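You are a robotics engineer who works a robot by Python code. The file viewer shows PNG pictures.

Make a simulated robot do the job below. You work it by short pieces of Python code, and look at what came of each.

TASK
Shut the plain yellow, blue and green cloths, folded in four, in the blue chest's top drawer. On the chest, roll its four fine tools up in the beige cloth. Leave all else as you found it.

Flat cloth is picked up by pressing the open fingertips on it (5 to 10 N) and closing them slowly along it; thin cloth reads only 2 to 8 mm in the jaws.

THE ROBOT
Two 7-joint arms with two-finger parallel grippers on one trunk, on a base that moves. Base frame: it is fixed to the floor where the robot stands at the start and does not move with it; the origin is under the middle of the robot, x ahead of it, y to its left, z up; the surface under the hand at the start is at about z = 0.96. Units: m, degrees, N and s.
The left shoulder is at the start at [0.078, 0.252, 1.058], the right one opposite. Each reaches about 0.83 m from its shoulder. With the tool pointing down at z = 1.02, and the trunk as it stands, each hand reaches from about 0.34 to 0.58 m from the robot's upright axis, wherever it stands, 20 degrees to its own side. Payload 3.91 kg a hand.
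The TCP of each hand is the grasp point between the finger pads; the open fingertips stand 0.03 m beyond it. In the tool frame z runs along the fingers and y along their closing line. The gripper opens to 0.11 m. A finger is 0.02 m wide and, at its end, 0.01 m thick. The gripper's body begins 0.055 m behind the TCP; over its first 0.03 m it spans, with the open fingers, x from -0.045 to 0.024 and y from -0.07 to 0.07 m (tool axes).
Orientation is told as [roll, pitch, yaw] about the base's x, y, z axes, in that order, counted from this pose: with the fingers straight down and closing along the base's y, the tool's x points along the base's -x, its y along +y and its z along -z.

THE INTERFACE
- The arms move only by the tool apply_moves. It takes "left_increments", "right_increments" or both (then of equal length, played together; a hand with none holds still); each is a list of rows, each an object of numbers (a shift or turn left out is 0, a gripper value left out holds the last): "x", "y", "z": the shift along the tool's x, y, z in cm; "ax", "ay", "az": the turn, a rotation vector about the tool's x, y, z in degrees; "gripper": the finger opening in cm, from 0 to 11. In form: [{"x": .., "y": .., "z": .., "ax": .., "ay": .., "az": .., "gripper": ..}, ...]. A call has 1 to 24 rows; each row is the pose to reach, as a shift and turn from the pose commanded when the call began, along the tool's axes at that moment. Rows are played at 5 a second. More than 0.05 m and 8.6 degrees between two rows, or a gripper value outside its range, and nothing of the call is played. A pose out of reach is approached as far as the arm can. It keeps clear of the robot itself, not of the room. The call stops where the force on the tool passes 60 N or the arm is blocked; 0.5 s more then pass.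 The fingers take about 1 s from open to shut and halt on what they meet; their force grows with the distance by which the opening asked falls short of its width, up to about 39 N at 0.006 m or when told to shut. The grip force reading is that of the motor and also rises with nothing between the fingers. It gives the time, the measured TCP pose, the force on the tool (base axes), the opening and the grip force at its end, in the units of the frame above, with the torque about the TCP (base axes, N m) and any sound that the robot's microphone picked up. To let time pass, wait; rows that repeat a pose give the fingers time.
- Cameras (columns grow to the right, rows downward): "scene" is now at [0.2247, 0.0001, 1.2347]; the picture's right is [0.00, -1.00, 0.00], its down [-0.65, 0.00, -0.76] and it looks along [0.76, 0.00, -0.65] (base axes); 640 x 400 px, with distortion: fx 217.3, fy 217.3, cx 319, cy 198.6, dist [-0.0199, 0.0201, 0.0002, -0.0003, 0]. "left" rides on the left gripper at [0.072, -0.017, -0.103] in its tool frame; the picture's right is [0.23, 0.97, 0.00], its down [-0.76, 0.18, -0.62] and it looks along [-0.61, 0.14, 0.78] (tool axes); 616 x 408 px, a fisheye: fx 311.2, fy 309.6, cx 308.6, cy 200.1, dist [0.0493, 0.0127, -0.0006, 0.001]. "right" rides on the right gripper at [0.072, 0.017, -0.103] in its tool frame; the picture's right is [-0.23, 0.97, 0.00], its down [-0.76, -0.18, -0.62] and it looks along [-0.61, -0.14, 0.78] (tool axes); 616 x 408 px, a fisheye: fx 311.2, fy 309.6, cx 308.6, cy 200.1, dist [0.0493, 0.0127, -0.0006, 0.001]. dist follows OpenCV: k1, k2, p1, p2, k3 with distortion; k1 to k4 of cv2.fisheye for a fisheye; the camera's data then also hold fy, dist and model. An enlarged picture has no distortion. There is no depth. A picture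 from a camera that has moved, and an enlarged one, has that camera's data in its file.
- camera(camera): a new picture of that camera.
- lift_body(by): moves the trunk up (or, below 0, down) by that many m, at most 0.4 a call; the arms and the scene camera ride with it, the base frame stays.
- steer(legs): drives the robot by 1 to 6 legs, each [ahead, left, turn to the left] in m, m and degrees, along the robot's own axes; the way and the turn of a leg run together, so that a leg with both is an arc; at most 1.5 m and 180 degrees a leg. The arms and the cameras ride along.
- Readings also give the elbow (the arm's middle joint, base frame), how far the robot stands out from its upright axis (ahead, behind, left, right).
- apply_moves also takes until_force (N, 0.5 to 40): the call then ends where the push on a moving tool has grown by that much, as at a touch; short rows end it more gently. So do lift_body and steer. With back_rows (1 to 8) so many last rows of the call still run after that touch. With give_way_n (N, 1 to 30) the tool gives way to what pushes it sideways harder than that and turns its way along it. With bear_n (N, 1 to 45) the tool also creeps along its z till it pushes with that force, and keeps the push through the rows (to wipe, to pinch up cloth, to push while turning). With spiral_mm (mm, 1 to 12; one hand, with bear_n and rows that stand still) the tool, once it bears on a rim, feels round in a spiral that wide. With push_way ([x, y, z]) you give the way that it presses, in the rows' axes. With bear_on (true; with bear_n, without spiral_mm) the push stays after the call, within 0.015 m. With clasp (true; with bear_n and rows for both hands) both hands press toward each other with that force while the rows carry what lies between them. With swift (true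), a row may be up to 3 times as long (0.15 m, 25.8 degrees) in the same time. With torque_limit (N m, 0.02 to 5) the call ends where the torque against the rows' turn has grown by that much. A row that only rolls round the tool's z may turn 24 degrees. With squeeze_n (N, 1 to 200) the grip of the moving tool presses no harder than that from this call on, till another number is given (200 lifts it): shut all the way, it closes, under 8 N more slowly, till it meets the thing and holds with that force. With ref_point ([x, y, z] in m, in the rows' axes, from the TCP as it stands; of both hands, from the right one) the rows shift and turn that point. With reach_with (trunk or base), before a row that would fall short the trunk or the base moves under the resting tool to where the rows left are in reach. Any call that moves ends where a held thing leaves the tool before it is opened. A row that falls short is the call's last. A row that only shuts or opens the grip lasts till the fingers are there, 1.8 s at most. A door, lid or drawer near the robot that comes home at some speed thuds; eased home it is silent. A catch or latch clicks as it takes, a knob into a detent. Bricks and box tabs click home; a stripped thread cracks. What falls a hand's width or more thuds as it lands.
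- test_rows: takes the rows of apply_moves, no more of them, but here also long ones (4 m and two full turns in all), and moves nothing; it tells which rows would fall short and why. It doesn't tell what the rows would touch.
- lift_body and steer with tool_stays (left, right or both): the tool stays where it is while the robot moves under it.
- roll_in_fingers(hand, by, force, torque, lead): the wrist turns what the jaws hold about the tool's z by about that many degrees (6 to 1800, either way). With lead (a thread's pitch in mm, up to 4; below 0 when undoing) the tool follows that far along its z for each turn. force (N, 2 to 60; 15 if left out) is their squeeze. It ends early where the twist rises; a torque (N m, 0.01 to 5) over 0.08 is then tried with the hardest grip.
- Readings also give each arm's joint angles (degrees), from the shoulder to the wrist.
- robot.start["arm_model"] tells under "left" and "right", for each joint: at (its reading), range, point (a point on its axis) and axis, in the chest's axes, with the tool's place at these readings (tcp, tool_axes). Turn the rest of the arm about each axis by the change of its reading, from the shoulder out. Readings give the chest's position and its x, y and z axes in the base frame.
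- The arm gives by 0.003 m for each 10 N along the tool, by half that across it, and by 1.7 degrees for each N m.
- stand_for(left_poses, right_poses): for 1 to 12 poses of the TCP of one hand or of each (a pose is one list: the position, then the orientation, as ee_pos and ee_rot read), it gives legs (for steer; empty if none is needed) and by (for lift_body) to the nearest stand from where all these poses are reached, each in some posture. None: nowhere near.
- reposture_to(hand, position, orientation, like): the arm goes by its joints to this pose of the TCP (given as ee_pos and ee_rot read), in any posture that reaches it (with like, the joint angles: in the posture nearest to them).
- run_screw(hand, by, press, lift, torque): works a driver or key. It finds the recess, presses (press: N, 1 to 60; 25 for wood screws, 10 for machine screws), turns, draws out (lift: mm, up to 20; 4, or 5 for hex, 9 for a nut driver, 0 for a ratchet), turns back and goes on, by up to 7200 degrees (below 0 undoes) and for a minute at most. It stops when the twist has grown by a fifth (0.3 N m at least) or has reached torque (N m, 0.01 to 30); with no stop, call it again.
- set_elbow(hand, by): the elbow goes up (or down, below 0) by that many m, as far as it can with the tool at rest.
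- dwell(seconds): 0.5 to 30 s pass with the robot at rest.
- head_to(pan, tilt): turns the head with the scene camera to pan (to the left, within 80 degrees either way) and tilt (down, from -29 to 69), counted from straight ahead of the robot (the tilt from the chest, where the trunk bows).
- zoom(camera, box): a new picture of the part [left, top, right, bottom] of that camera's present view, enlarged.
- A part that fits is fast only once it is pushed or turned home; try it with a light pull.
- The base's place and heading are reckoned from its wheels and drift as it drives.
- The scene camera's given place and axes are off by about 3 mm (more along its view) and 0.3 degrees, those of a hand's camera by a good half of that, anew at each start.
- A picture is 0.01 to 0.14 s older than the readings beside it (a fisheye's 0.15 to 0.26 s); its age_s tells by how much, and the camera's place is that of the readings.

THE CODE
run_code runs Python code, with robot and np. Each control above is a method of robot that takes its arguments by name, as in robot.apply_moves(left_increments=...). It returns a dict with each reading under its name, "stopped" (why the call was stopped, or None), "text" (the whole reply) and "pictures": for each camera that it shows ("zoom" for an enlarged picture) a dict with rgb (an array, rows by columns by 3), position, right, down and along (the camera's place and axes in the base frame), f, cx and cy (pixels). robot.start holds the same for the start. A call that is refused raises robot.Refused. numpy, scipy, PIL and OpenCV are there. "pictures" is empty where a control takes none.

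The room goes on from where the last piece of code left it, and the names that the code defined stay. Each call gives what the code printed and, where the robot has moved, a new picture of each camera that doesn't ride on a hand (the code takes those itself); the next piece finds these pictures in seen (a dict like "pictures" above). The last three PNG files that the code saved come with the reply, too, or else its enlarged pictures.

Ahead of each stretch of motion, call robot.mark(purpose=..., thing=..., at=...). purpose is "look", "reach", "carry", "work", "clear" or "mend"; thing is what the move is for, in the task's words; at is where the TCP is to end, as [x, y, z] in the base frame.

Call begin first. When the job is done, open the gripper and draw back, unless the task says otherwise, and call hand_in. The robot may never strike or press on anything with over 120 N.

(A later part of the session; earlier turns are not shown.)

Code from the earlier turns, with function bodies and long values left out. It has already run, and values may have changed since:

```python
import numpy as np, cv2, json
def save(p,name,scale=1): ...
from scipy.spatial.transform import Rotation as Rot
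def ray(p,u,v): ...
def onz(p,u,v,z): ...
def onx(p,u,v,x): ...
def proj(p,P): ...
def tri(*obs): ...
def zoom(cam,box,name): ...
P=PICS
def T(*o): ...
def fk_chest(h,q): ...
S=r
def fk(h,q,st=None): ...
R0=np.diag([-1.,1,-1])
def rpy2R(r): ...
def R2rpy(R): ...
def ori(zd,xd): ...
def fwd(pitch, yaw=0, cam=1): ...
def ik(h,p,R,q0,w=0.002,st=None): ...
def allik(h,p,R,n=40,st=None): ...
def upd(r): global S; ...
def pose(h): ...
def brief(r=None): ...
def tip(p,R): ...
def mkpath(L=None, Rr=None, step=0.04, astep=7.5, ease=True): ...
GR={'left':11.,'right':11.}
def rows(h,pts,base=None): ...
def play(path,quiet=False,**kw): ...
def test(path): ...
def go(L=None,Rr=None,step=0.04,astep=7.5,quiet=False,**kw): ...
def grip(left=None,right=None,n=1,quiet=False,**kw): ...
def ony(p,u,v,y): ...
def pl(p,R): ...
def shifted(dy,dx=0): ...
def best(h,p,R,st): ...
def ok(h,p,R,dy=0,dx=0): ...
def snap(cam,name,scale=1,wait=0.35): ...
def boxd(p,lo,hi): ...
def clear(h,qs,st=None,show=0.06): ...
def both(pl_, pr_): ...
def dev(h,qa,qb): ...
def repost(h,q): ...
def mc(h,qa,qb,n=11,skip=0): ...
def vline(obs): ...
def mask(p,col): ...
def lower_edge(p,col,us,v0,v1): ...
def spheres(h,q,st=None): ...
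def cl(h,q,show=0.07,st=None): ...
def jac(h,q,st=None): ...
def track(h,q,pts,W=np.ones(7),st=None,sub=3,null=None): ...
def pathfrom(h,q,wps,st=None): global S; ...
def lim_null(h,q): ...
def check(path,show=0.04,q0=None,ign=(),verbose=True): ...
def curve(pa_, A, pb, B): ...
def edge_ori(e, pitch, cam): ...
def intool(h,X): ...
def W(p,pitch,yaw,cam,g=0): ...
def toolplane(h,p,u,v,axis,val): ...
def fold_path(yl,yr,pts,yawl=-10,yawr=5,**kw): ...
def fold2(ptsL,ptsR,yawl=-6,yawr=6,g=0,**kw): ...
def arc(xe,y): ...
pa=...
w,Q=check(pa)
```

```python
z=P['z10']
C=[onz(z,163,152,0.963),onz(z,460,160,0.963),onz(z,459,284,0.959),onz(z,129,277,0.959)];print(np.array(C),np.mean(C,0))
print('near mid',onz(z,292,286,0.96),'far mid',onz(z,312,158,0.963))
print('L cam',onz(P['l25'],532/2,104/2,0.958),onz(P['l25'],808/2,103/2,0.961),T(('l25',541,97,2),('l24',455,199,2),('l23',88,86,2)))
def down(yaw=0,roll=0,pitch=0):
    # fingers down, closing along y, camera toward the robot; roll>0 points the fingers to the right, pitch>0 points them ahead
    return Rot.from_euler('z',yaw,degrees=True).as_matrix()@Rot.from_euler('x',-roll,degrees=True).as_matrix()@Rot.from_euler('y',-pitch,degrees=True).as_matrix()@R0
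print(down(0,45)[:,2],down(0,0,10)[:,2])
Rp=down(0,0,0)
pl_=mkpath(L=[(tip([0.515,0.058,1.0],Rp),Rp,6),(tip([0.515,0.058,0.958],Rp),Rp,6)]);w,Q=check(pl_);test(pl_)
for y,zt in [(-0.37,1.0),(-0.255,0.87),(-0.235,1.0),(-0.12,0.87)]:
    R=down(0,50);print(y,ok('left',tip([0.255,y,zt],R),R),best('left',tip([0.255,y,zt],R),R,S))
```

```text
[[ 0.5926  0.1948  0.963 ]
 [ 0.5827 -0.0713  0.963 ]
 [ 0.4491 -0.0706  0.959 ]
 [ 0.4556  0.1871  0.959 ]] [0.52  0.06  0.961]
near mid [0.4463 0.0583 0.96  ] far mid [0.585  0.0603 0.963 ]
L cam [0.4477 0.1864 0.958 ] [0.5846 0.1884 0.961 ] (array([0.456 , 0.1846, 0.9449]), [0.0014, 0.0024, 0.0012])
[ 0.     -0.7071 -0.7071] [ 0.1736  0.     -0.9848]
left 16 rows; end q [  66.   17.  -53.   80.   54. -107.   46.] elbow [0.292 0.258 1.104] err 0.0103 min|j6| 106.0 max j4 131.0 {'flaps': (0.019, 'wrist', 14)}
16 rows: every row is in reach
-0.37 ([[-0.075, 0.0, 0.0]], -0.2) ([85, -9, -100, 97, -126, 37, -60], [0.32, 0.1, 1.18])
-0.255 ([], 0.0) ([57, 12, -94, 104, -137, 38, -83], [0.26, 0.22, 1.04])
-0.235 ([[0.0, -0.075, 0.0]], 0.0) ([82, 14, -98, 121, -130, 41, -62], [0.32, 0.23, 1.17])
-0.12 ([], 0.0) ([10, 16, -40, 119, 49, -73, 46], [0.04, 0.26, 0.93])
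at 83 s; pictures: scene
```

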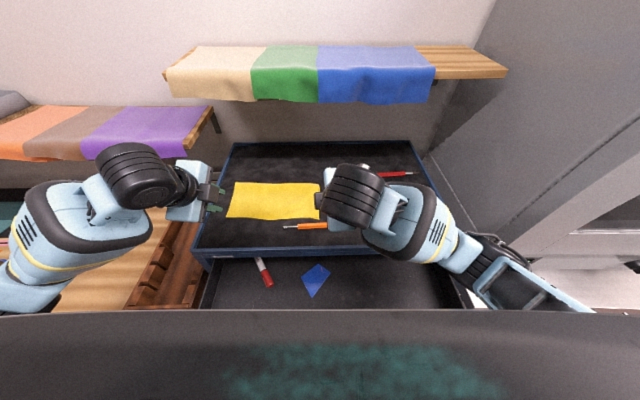

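```python
Rp=down(1,0,0)
pl_=mkpath(L=[(tip([0.49,0.10,1.02],down(-40,0,15)),down(-40,0,15),5),(tip([0.516,0.058,0.985],Rp),Rp,6)])
pr_=mkpath(Rr=[W([0.49,-0.22,1.12],-15,8,-1,5),W([0.535,-0.31,1.19],25,3,-1,7)])
pa=both(pl_,pr_);w,Q=check(pa);test(pa)
```

```text
left 16 rows; end q [  65.   14.  -45.   80.   49. -113.   45.] elbow [0.292 0.242 1.098] err 0.0053 min|j6| 105.0 max j4 132.0 {'flaps': (0.017, 'wrist', 15)}
right 16 rows; end q [ 38.  49. -49. 121. -59. -52.   8.] elbow [ 0.142 -0.558  1.064] err 0.0 min|j6| 52.0 max j4 136.0 {}
16 rows: every row is in reach
at 83 s; pictures: scene
```

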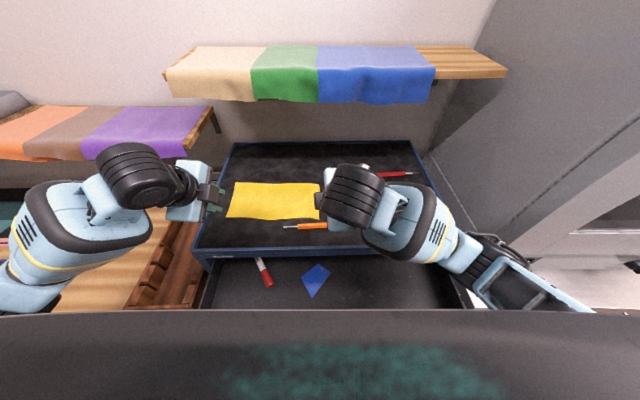

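```python
robot.mark(purpose='reach',thing='the yellow cloth',at=[0.516,0.058,0.99])
play(pa);print(cl('left',S['left_joint angles']),cl('right',S['right_joint angles']))
snap('left','l26',2);snap('right','r26',2,wait=0);snap('scene','s26',2,wait=0)
for y,zt in [(-0.37,1.0),(-0.255,0.87),(-0.235,1.0),(-0.12,0.87)]:
    R=down(0,50);print(y,ok('left',tip([0.255,y,zt],R),R))
```

```text
t 86.6 stopped: None base [0.0012, -0.0698, -0.0] chest [-0.0143, -0.0709, 1.2602] out [0.57, 0.28, 0.42, 0.56]
  L [0.5154 0.0581 1.0139] tip [0.5153 0.0582 0.9839] z [-0.  0. -1.] x [-1.   -0.02  0.  ] w 0.0608 gf 0.2 F [0.0, 0.1, 0.3]
     q [74.1, 20.7, -61.6, 80.3, 64.3, -104.3, 52.0] elb [0.305, 0.2741, 1.1418]
  R [ 0.5066 -0.3118  1.1785] tip [ 0.5338 -0.3104  1.1911] z [0.91 0.05 0.42] x [ 0.05 -1.    0.01] w 0.0698 gf 0.0 F [0.2, -0.9, -3.7]
     q [38.1, 49.0, -48.6, 121.6, -58.9, -52.3, 6.9] elb [0.142, -0.5592, 1.0641]
  ! left joints allow a turn about the tool's z of: [220.0, -120.0]
  ! right joints allow a turn about the tool's z of: [290.0, -190.0]
  ! stops so far: 1
{'shelf': (0.048, 'wrist'), 'flaps': (0.017, 'wrist'), 'chest': (0.014, 'fing')} {'oven': (0.054, 'fore'), 'flaps': (0.052, 'fing')}
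-0.37 ([[0.0, -0.075, 0.0]], 0.0)
-0.255 ([], 0.0)
-0.235 ([], 0.0)
-0.12 ([], 0.0)
at 87 s; pictures: scene, l26.png, r26.png, s26.png
```

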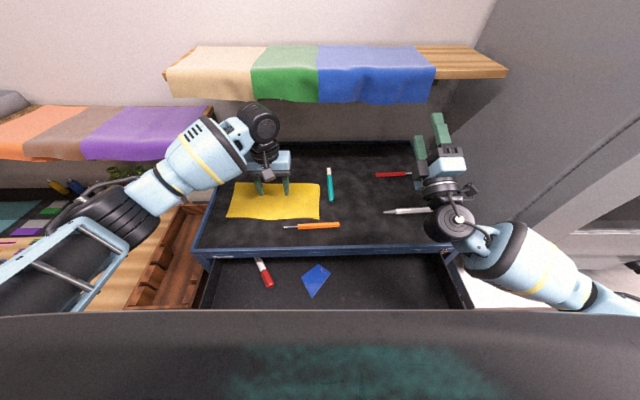

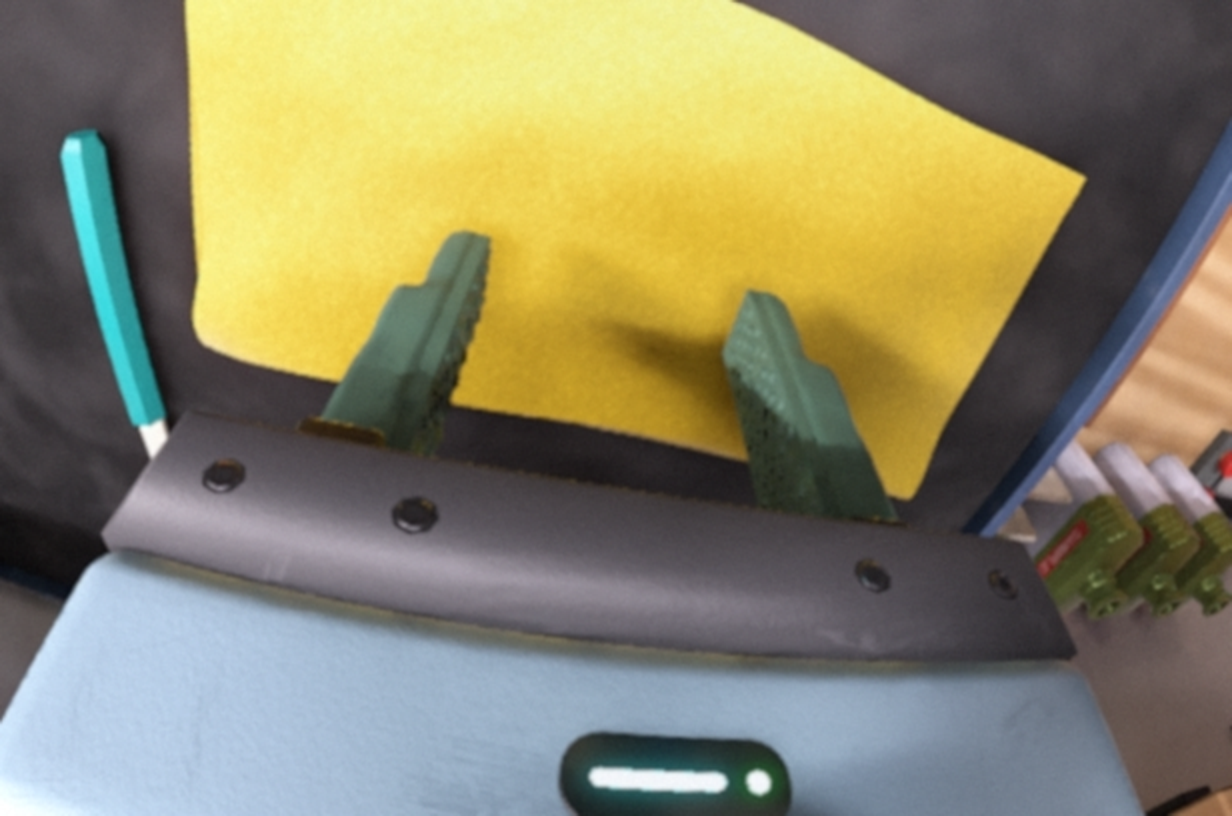

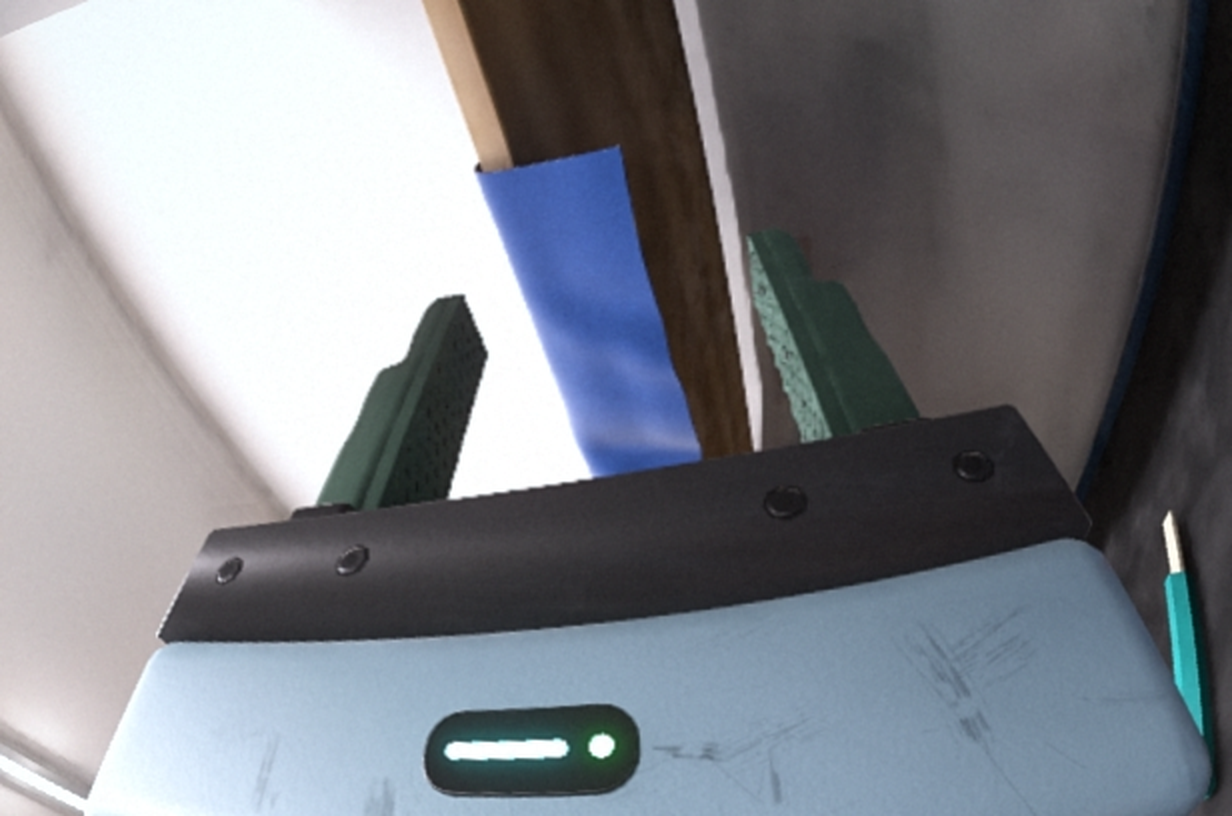

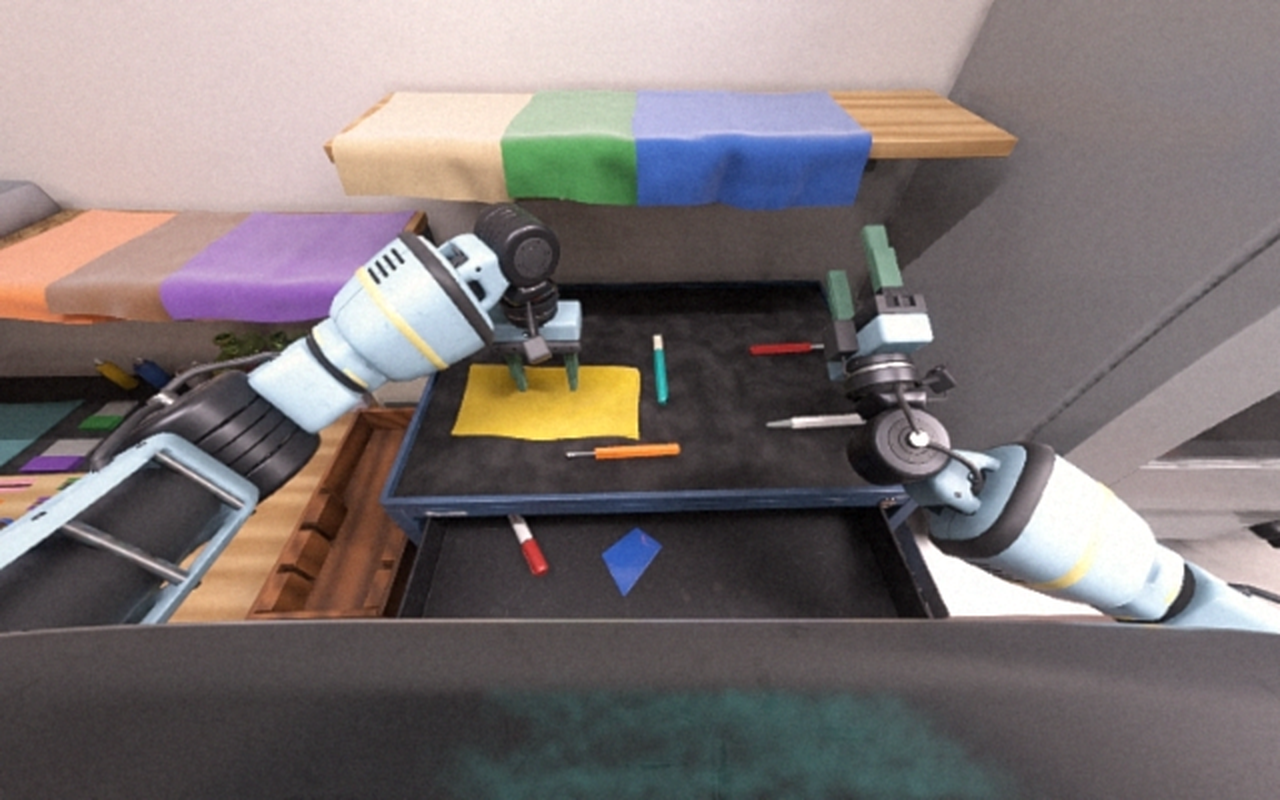

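```python
p=P['l26']
pts=[onz(p,u/2,v/2,z) for u,v,z in [(1085,178,0.959),(1000,325,0.961),(915,497,0.963),(187,10,0.96),(192,170,0.961),(197,330,0.964),(580,425,0.964),(740,2,0.959)]]
print(np.array(pts))
yc=(pts[1][1]+pts[4][1])/2;print('yc',yc)
yc=float(np.clip(yc,0.053,0.064))
go(L=[(tip([0.516,yc,0.972],Rp),Rp,6),(tip([0.516,yc,0.95],Rp),Rp,6)],step=0.008,until_force=3)
```

```text
[[ 0.4478  0.1854  0.959 ]
 [ 0.502   0.1836  0.961 ]
 [ 0.58    0.1956  0.963 ]
 [ 0.4661 -0.0681  0.96  ]
 [ 0.511  -0.0675  0.961 ]
 [ 0.5655 -0.0707  0.964 ]
 [ 0.5734  0.0606  0.964 ]
 [ 0.4412  0.0692  0.959 ]]
yc 0.058063827005553986
ENDED EARLY stopped in row 6 (left hand): the force on the tool changed by as much as was asked; the commanded pose now lies on the row's line, as far along as the tool got 0.007625951448251033
t 88.6 stopped: stopped in row 6 (left hand): the force on the tool changed by as much as was asked; the commanded pose now lies on the row's line, as far along as the tool got base [0.0012, -0.0698, -0.0] chest [-0.0142, -0.071, 1.2601] out [0.57, 0.28, 0.42, 0.56]
  L [0.5173 0.0576 0.9875] tip [0.5172 0.0577 0.9575] z [-0.  0. -1.] x [-1.   -0.02  0.  ] w 0.058 gf 0.0 F [0.3, 0.2, 1.6]
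     q [72.0, 20.3, -62.5, 78.7, 62.4, -101.6, 50.8] elb [0.3009, 0.272, 1.1309]
  R [ 0.5066 -0.3118  1.1781] tip [ 0.5338 -0.3104  1.1907] z [0.91 0.05 0.42] x [ 0.05 -1.    0.01] w 0.0698 gf 0.1 F [0.0, -0.4, -3.6]
     q [38.1, 48.9, -48.6, 121.6, -58.9, -52.3, 6.9] elb [0.142, -0.5592, 1.0641]
  ! left joints allow a turn about the tool's z of: [220.0, -130.0]
  ! stops so far: 1
  ! stopped in row 6 (left hand): the force on the tool changed by as much as was asked; the commanded pose now lies on the row's line, as far along as the tool got
at 89 s; pictures: scene
```

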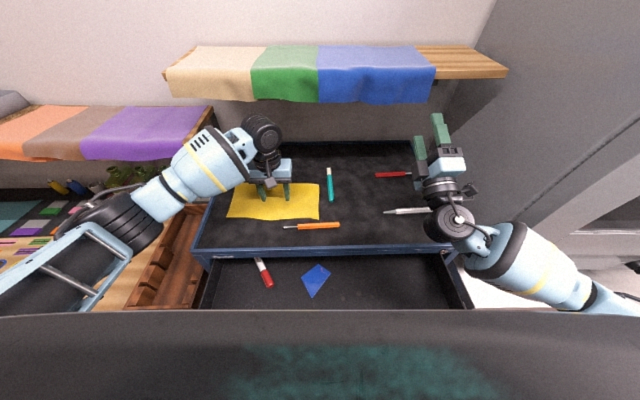

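```python
robot.mark(purpose='work',thing='the yellow cloth',at=S['left_ee_pos'])
def pinch(h,w0,n=7,force=7):
    rws=[{'gripper':w0}]*2+[{'gripper':float(g)} for g in np.linspace(w0,0,n+1)[1:]]
    r=upd(robot.apply_moves(**{h+'_increments':rws},bear_n=force));GR[h]=0;brief()
pinch('left',5.8)
snap('left','l27',2);zoom('scene',[200,150,350,240],'z11')
```

```text
t 92.0 stopped: None base [0.0012, -0.0698, -0.0] chest [-0.0146, -0.071, 1.2602] out [0.57, 0.28, 0.42, 0.56]
  L [0.5175 0.0581 0.9872] tip [0.5175 0.0582 0.9572] z [-0.  0. -1.] x [-1.   -0.01  0.  ] w 0.0028 gf 38.8 F [-0.1, 0.9, 6.5]
     q [71.9, 20.4, -62.4, 78.7, 62.3, -101.4, 50.4] elb [0.3011, 0.2721, 1.1299]
  R [ 0.5062 -0.3118  1.1785] tip [ 0.5334 -0.3104  1.1911] z [0.91 0.05 0.42] x [ 0.05 -1.    0.01] w 0.0698 gf 0.1 F [0.1, -0.6, -3.3]
     q [38.1, 49.0, -48.6, 121.6, -58.9, -52.3, 6.9] elb [0.142, -0.5592, 1.0641]
  ! left joints allow a turn about the tool's z of: [220.0, -130.0]
  ! stops so far: 1
at 92 s; pictures: scene, l27.png, z11.png
```

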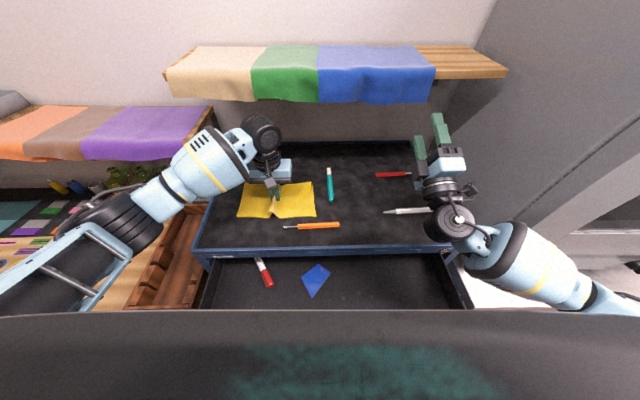

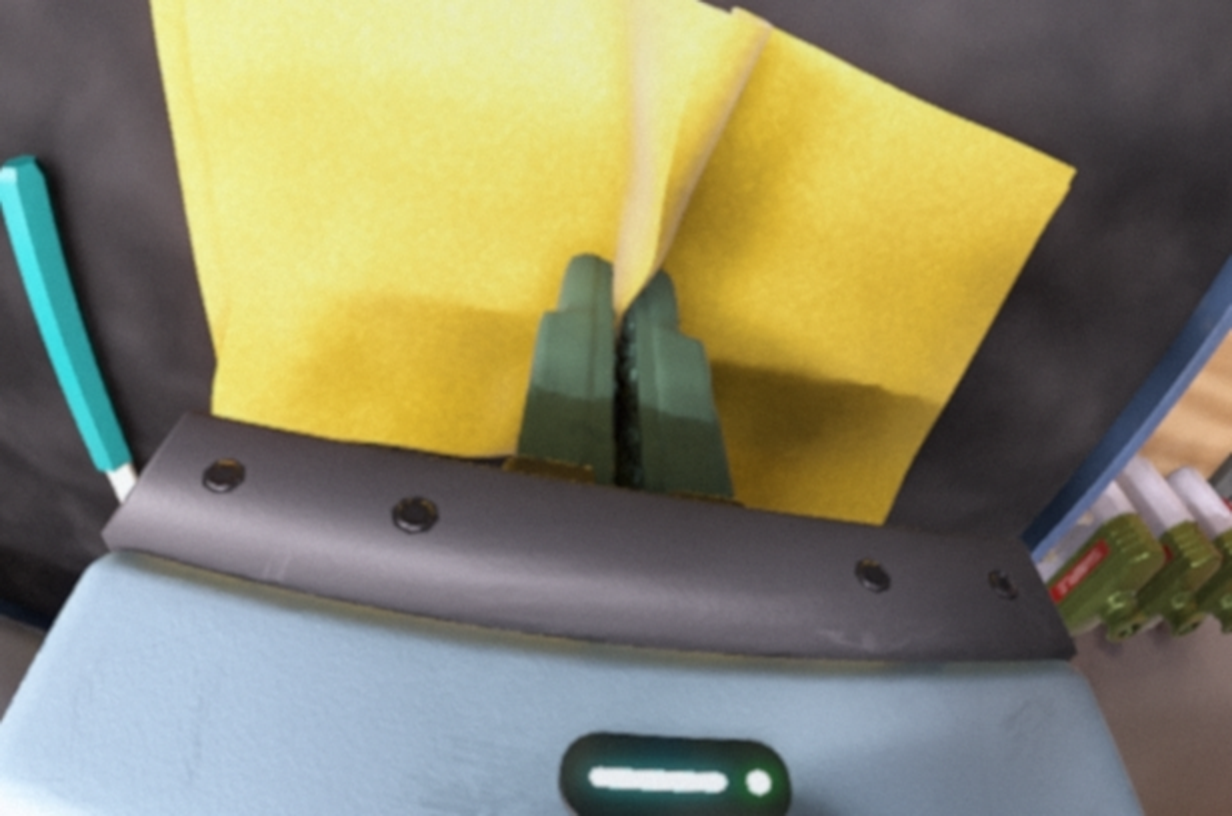

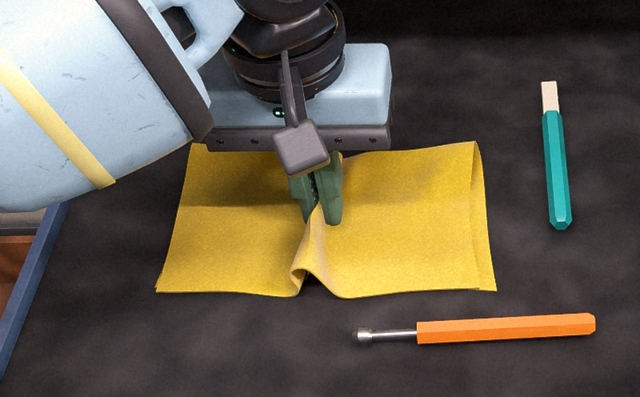

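```python
pa=mkpath(L=[(tip([0.515,0.058,1.03],Rp),Rp,0)],step=0.015);check(pa);r=test(pa)
robot.mark(purpose='work',thing='the yellow cloth',at=[0.51,0.058,1.13])
play(pa)
snap('left','l28',2);zoom('scene',[200,130,350,240],'z11')
```

```text
left 6 rows; end q [  79.   21.  -61.   81.   68. -108.   54.] elbow [0.313 0.276 1.167] err 0.0 min|j6| 102.0 max j4 81.0 {'shelf': (0.033, 'wrist', 5), 'flaps': (0.016, 'wrist', 2)}
6 rows: every row is in reach
t 93.7 stopped: None base [0.0012, -0.0698, -0.0] chest [-0.0138, -0.071, 1.2601] out [0.57, 0.28, 0.43, 0.56]
  L [0.5145 0.0574 1.0568] tip [0.5144 0.0575 1.0268] z [-0.  0. -1.] x [-1.   -0.02  0.  ] w 0.0028 gf 38.8 F [0.2, -0.1, 0.0]
     q [82.9, 23.0, -68.5, 81.7, 73.8, -103.0, 55.2] elb [0.3149, 0.2849, 1.1861]
  R [ 0.5067 -0.3118  1.1782] tip [ 0.5339 -0.3104  1.1908] z [0.91 0.05 0.42] x [ 0.05 -1.    0.01] w 0.0698 gf 0.1 F [-0.2, -0.8, -3.1]
     q [38.1, 49.0, -48.5, 121.7, -58.8, -52.4, 6.8] elb [0.142, -0.5592, 1.0641]
  ! left joints allow a turn about the tool's z of: [230.0, -120.0]
  ! stops so far: 1
at 94 s; pictures: scene, l28.png, z11.png
```

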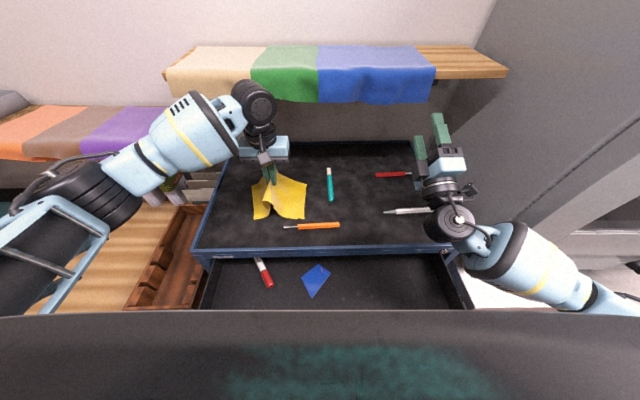

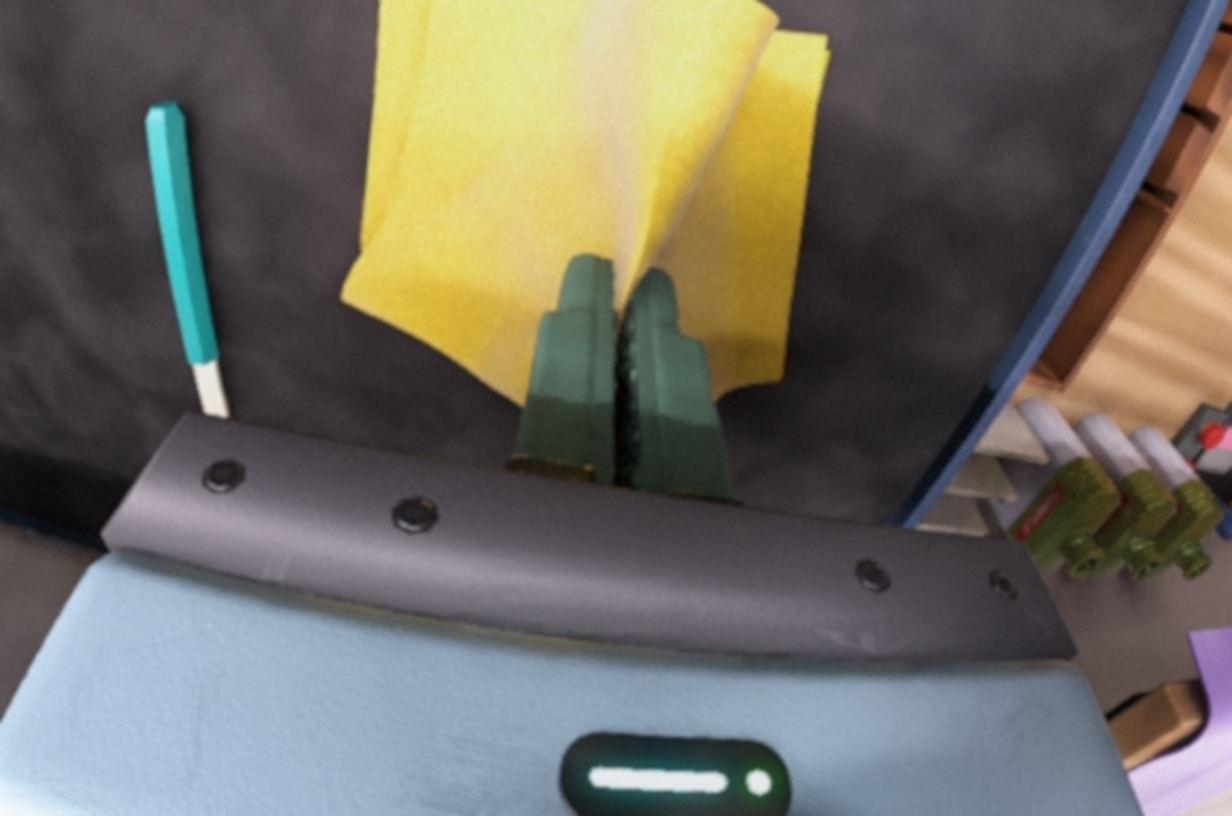

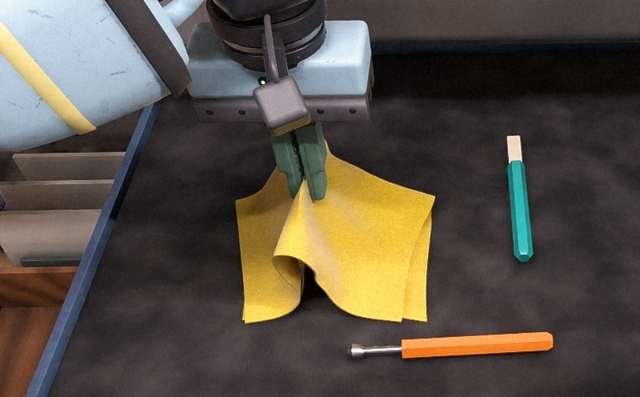

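```python
pa=mkpath(L=[(tip([0.51,0.058,1.075],Rp),Rp,0),(tip([0.48,0.05,1.115],Rp),Rp,0)],step=0.018);w,Q=check(pa);r=test(pa)
if w>0.01:
    play(pa)
    snap('left','l29',2,wait=0.6);zoom('scene',[200,110,350,240],'z11')
```

```text
left 7 rows; end q [  92.   25.  -68.   89.   84. -110.   64.] elbow [0.32  0.294 1.235] err 0.0 min|j6| 104.0 max j4 89.0 {'shelf': (0.032, 'wrist', 0), 'flaps': (0.017, 'wrist', 0)}
7 rows: every row is in reach
t 95.4 stopped: None base [0.0012, -0.0698, -0.0] chest [-0.0142, -0.071, 1.2604] out [0.55, 0.28, 0.45, 0.56]
  L [0.4795 0.0509 1.1453] tip [0.4794 0.0509 1.1153] z [-0. -0. -1.] x [-1.   -0.02  0.  ] w 0.0028 gf 39.5 F [0.1, 0.0, -0.1]
     q [99.2, 26.7, -78.7, 89.2, 91.2, -102.0, 63.8] elb [0.316, 0.3042, 1.2709]
  R [ 0.5067 -0.3119  1.1782] tip [ 0.5339 -0.3105  1.1908] z [0.91 0.05 0.42] x [ 0.05 -1.    0.01] w 0.0698 gf 0.1 F [0.3, -0.8, -3.5]
     q [38.1, 49.0, -48.6, 121.6, -58.9, -52.3, 6.9] elb [0.142, -0.5592, 1.0641]
  ! left joints allow a turn about the tool's z of: [230.0, -110.0]
  ! stops so far: 1
at 96 s; pictures: scene, l29.png, z11.png
```

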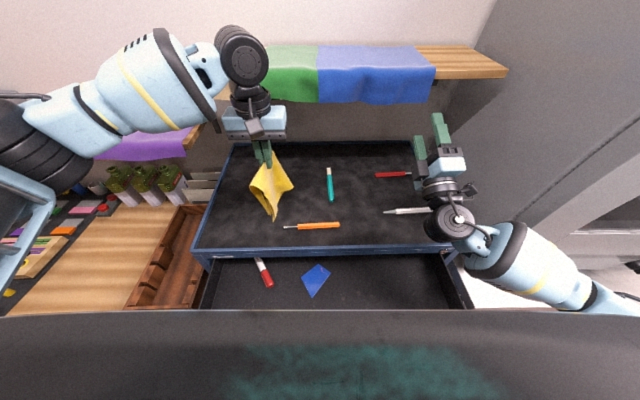

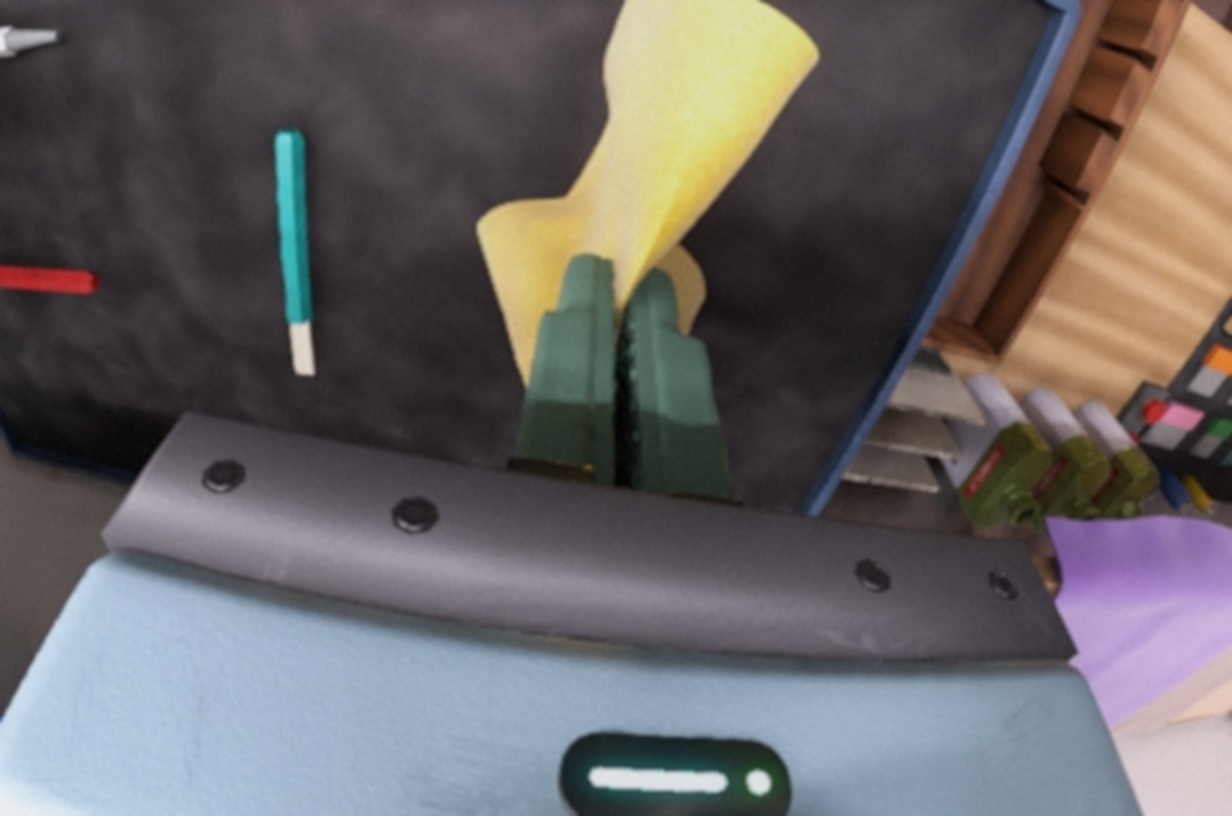

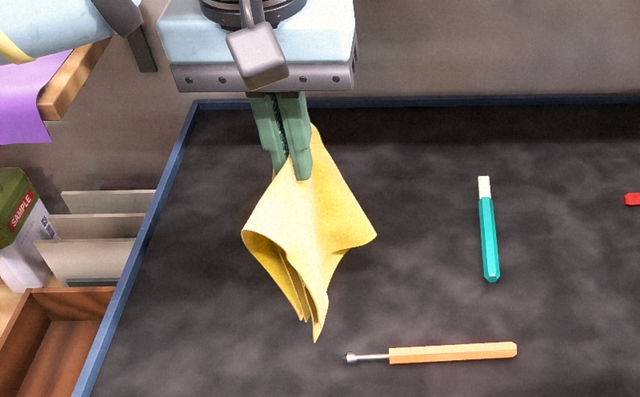

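```python
def D(p,roll,g=0,yaw=1.5,pitch=0):
    R=down(yaw,roll,pitch);return (tip(p,R),R,g)
for yy in [-0.24,-0.28]:
    pa=mkpath(L=[D([0.38,-0.08,1.125],40),D([0.265,-0.18,1.12],62),D([0.262,yy,1.03],62)],step=0.025,astep=6)
    w,Q=check(pa,show=0.06);r=test(pa)
```

```text
left 18 rows; end q [ 59.  18. -79. 123.  48. -46. 100.] elbow [0.264 0.254 1.059] err 0.0 min|j6| 46.0 max j4 134.0 {'torso': (0.039, 'cam', 15)}
18 rows: every row is in reach
left 19 rows; end q [ 60.  11. -80. 117.  45. -46. 102.] elbow [0.271 0.213 1.058] err 0.0 min|j6| 46.0 max j4 134.0 {'torso': (0.039, 'cam', 16)}
  hands (0.046, 'fing', 'wrist', 17)
19 rows: every row is in reach
at 96 s; pictures: scene
```

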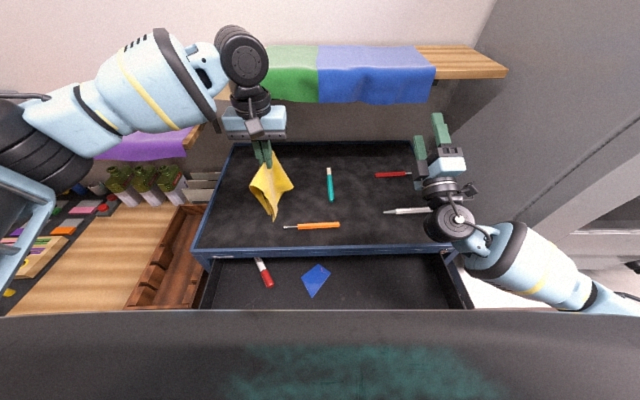

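```python
pa=mkpath(L=[D([0.38,-0.06,1.125],40),D([0.27,-0.14,1.115],62),D([0.262,-0.20,1.035],62)],step=0.025,astep=6)
w,Q=check(pa,show=0.06)
robot.mark(purpose='carry',thing='the yellow cloth',at=[0.262,-0.10,0.89])
play(pa)
snap('left','l30',2,wait=0.6);snap('scene','s30',2,wait=0);zoom('scene',[280,200,480,320],'z11')
```

```text
left 18 rows; end q [ 58.  25. -76. 128.  51. -46.  97.] elbow [0.252 0.293 1.061] err 0.0 min|j6| 46.0 max j4 137.0 {'torso': (0.039, 'cam', 16)}
t 100.2 stopped: None base [0.0012, -0.0698, -0.0] chest [-0.0143, -0.071, 1.2604] out [0.55, 0.28, 0.43, 0.56]
  L [ 0.2627 -0.1752  1.0492] tip [ 0.2635 -0.2017  1.0351] z [ 0.03 -0.88 -0.47] x [-1.   -0.03 -0.  ] w 0.0028 gf 38.3 F [0.1, -1.6, 0.4]
     q [57.4, 24.2, -75.7, 127.7, 51.2, -46.1, 97.0] elb [0.2509, 0.2909, 1.0588]
  R [ 0.5066 -0.3118  1.1786] tip [ 0.5338 -0.3104  1.1912] z [0.91 0.05 0.42] x [ 0.05 -1.    0.01] w 0.0698 gf 0.0 F [-0.1, -0.6, -3.6]
     q [38.1, 48.9, -48.6, 121.6, -58.8, -52.4, 6.9] elb [0.142, -0.5592, 1.0641]
  ! left joints allow a turn about the tool's z of: [360.0, -110.0]
  ! stops so far: 1
at 101 s; pictures: scene, l30.png, s30.png, z11.png
```

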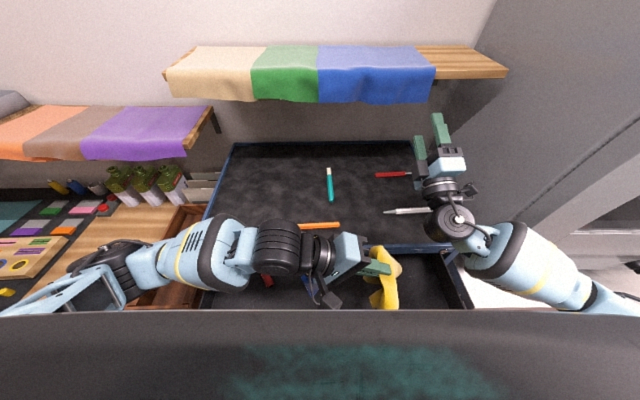

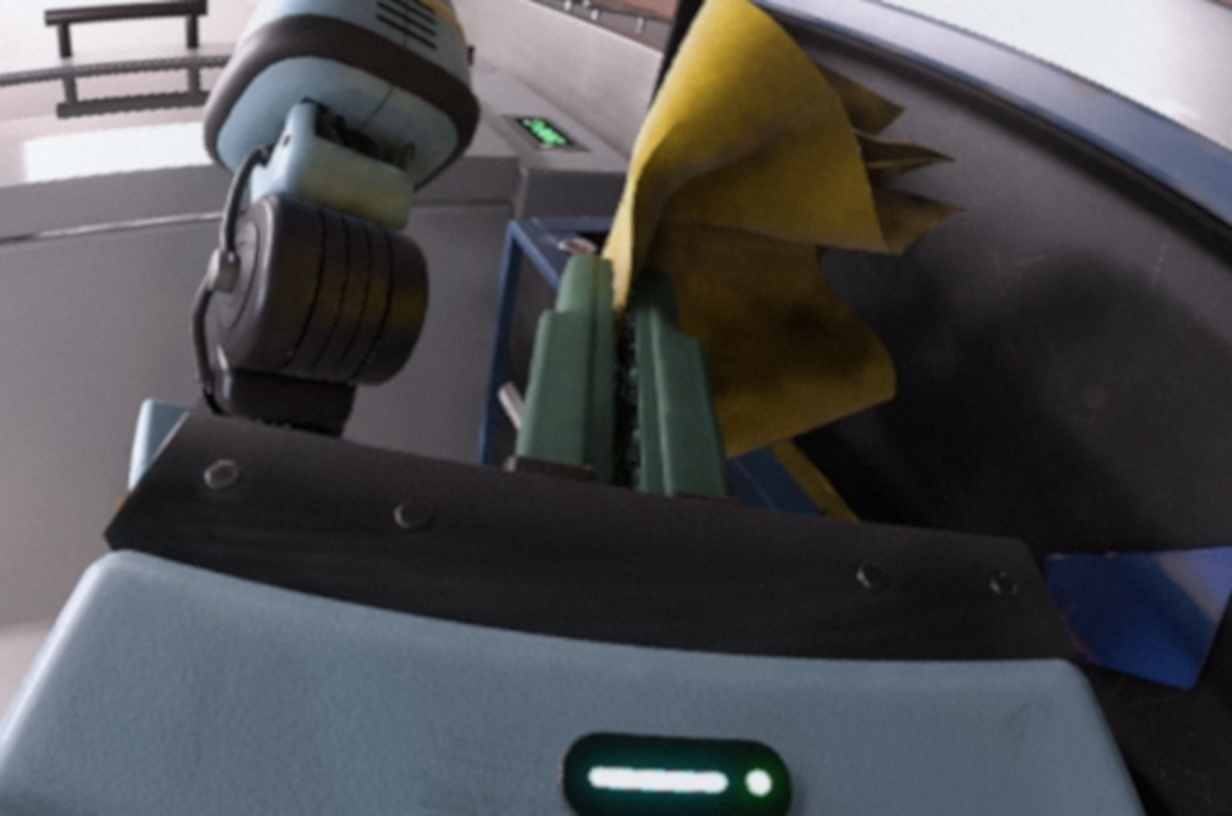

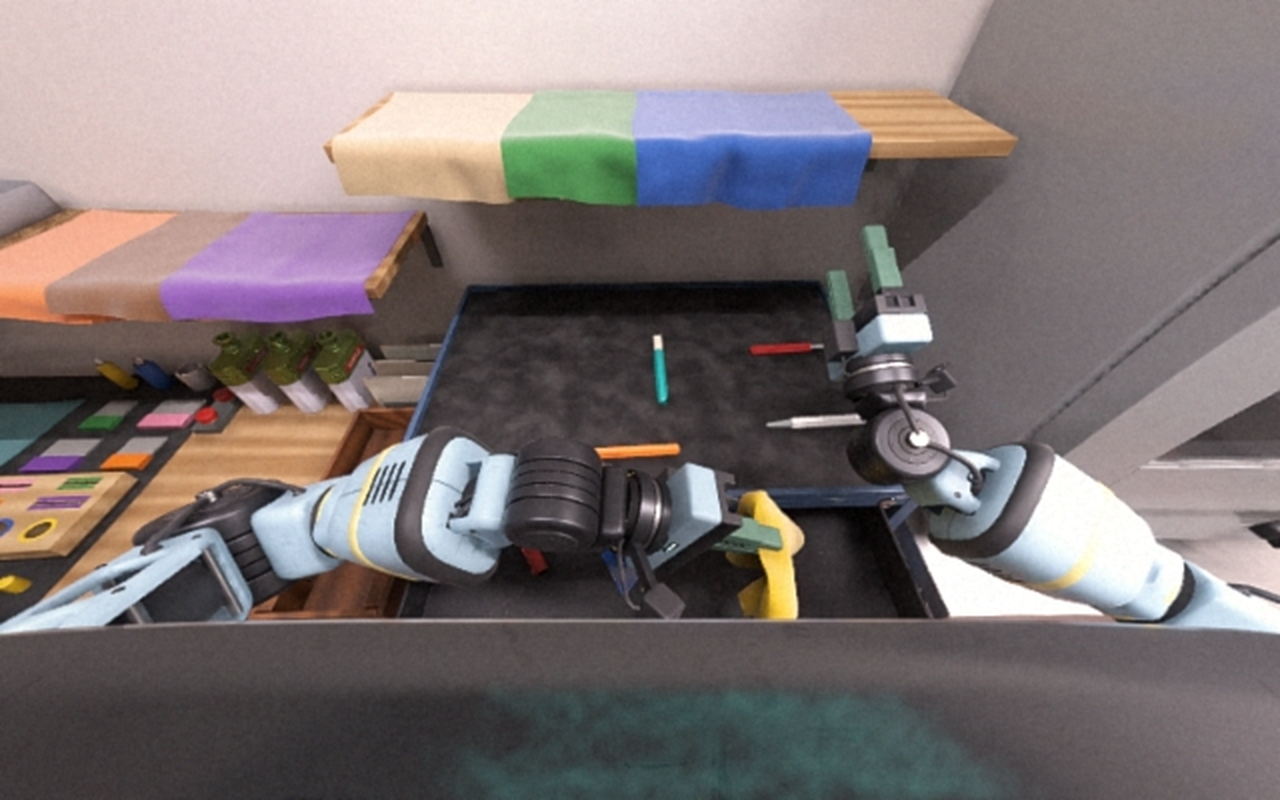

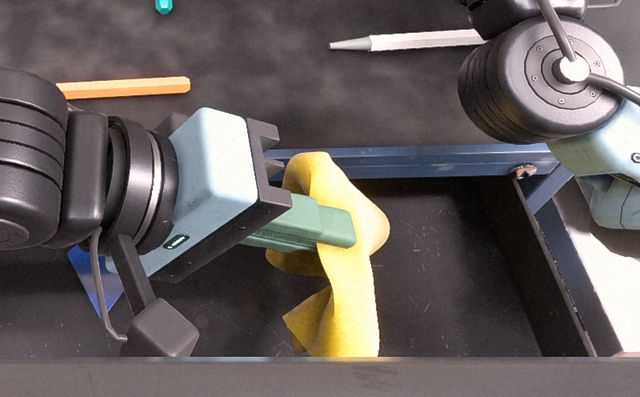

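```python
print(T(('r25',1187,263,2),('s26',625,597,2)),T(('r25',1073,117,2),('s26',662,547,2)),T(('r25',1060,285,2),('s26',601,561,2)))
print('marker',T(('r25',1062,427,2),('s26',540,574,2),('l25',172,343,2)))
p=P['l30']
print('front wall foot',[onz(p,u/2,v/2,0.85).round(3).tolist() for u,v in [(850,50),(1000,128),(1230,275)]])
print('front wall top',[onz(p,u/2,v/2,0.927).round(3).tolist() for u,v in [(850,30),(1000,100),(1230,235)]])
print('left wall',[onz(P['l25'],u/2,v/2,0.85).round(3).tolist() for u,v in [(20,100),(170,52)]])
for ys,ye in [(-0.28,-0.10),(-0.30,-0.12)]:
    pa=mkpath(L=[D([0.262,ys,1.0],55),D([0.262,ys+0.05,0.94],52),D([0.262,ys+0.12,0.89],48),D([0.262,ye,0.875],45)],step=0.02,astep=6)
    w,Q=check(pa,show=0.06,ign=('drawer',));r=test(pa)
```

```text
(array([ 0.2771, -0.0517,  0.8511]), [0.0019, 0.0019]) (array([ 0.3439, -0.1022,  0.8503]), [0.0015, 0.0015]) (array([ 0.3294, -0.0162,  0.8418]), [0.0036, 0.0036])
marker (array([0.3008, 0.0594, 0.8613]), [0.0047, 0.0006, 0.0051])
front wall foot [[0.198, -0.325, 0.85], [0.2, -0.23, 0.85], [0.2, -0.12, 0.85]]
front wall top [[0.188, -0.261, 0.927], [0.189, -0.194, 0.927], [0.188, -0.118, 0.927]]
left wall [[0.259, 0.19, 0.85], [0.326, 0.197, 0.85]]
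left 17 rows; end q [ 55.  37. -89. 122.  51. -42.  86.] elbow [0.212 0.359 1.065] err 0.0 min|j6| 42.0 max j4 125.0 {'chest': (0.044, 'body', 11), 'torso': (0.039, 'cam', 2)}
  hands (0.039, 'body', 'wrist', 4)
17 rows: every row is in reach
left 18 rows; end q [ 55.  34. -89. 121.  49. -44.  88.] elbow [0.22  0.341 1.057] err 0.0 min|j6| 44.0 max j4 125.0 {'chest': (0.044, 'body', 12), 'torso': (0.039, 'cam', 2)}
  hands (0.022, 'body', 'wrist', 5)
18 rows: every row is in reach
at 101 s; pictures: scene
```

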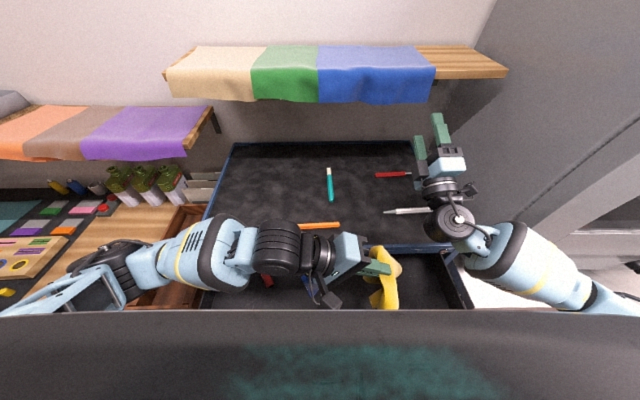

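```python
pa=mkpath(L=[D([0.275,-0.29,1.01],55),D([0.275,-0.245,0.95],52),D([0.275,-0.185,0.90],48),D([0.275,-0.135,0.88],46)],step=0.016,astep=6)
w,Q=check(pa,show=0.06,ign=('drawer',))
if w>0.015:
    robot.mark(purpose='carry',thing='the yellow cloth',at=pa['left'][-1][0].tolist())
    play(pa)
    snap('left','l31',2,wait=0.4);zoom('scene',[280,220,460,320],'z11')
```

```text
left 20 rows; end q [ 55.  31. -88. 118.  51. -43.  87.] elbow [0.227 0.328 1.056] err 0.0 min|j6| 43.0 max j4 126.0 {'chest': (0.031, 'body', 15), 'torso': (0.042, 'cam', 0)}
  hands (0.024, 'body', 'wrist', 6)
t 105.2 stopped: None base [0.0012, -0.0698, -0.0] chest [-0.0141, -0.0711, 1.2603] out [0.55, 0.28, 0.46, 0.56]
  L [ 0.2748 -0.1142  0.9003] tip [ 0.2754 -0.1358  0.8795] z [ 0.02 -0.72 -0.69] x [-1.   -0.03  0.  ] w 0.0028 gf 38.8 F [0.1, -1.5, 0.5]
     q [55.5, 31.2, -87.9, 117.8, 51.1, -43.1, 86.7] elb [0.229, 0.3279, 1.056]
  R [ 0.5067 -0.312   1.1783] tip [ 0.5339 -0.3106  1.1909] z [0.91 0.05 0.42] x [ 0.05 -1.    0.01] w 0.0698 gf 0.1 F [0.3, -0.7, -3.5]
     q [38.1, 49.0, -48.6, 121.6, -58.8, -52.3, 6.9] elb [0.142, -0.5592, 1.0641]
  ! left joints allow a turn about the tool's z of: [360.0, -130.0]
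  ! stops so far: 1
at 105 s; pictures: scene, l31.png, z11.png
```

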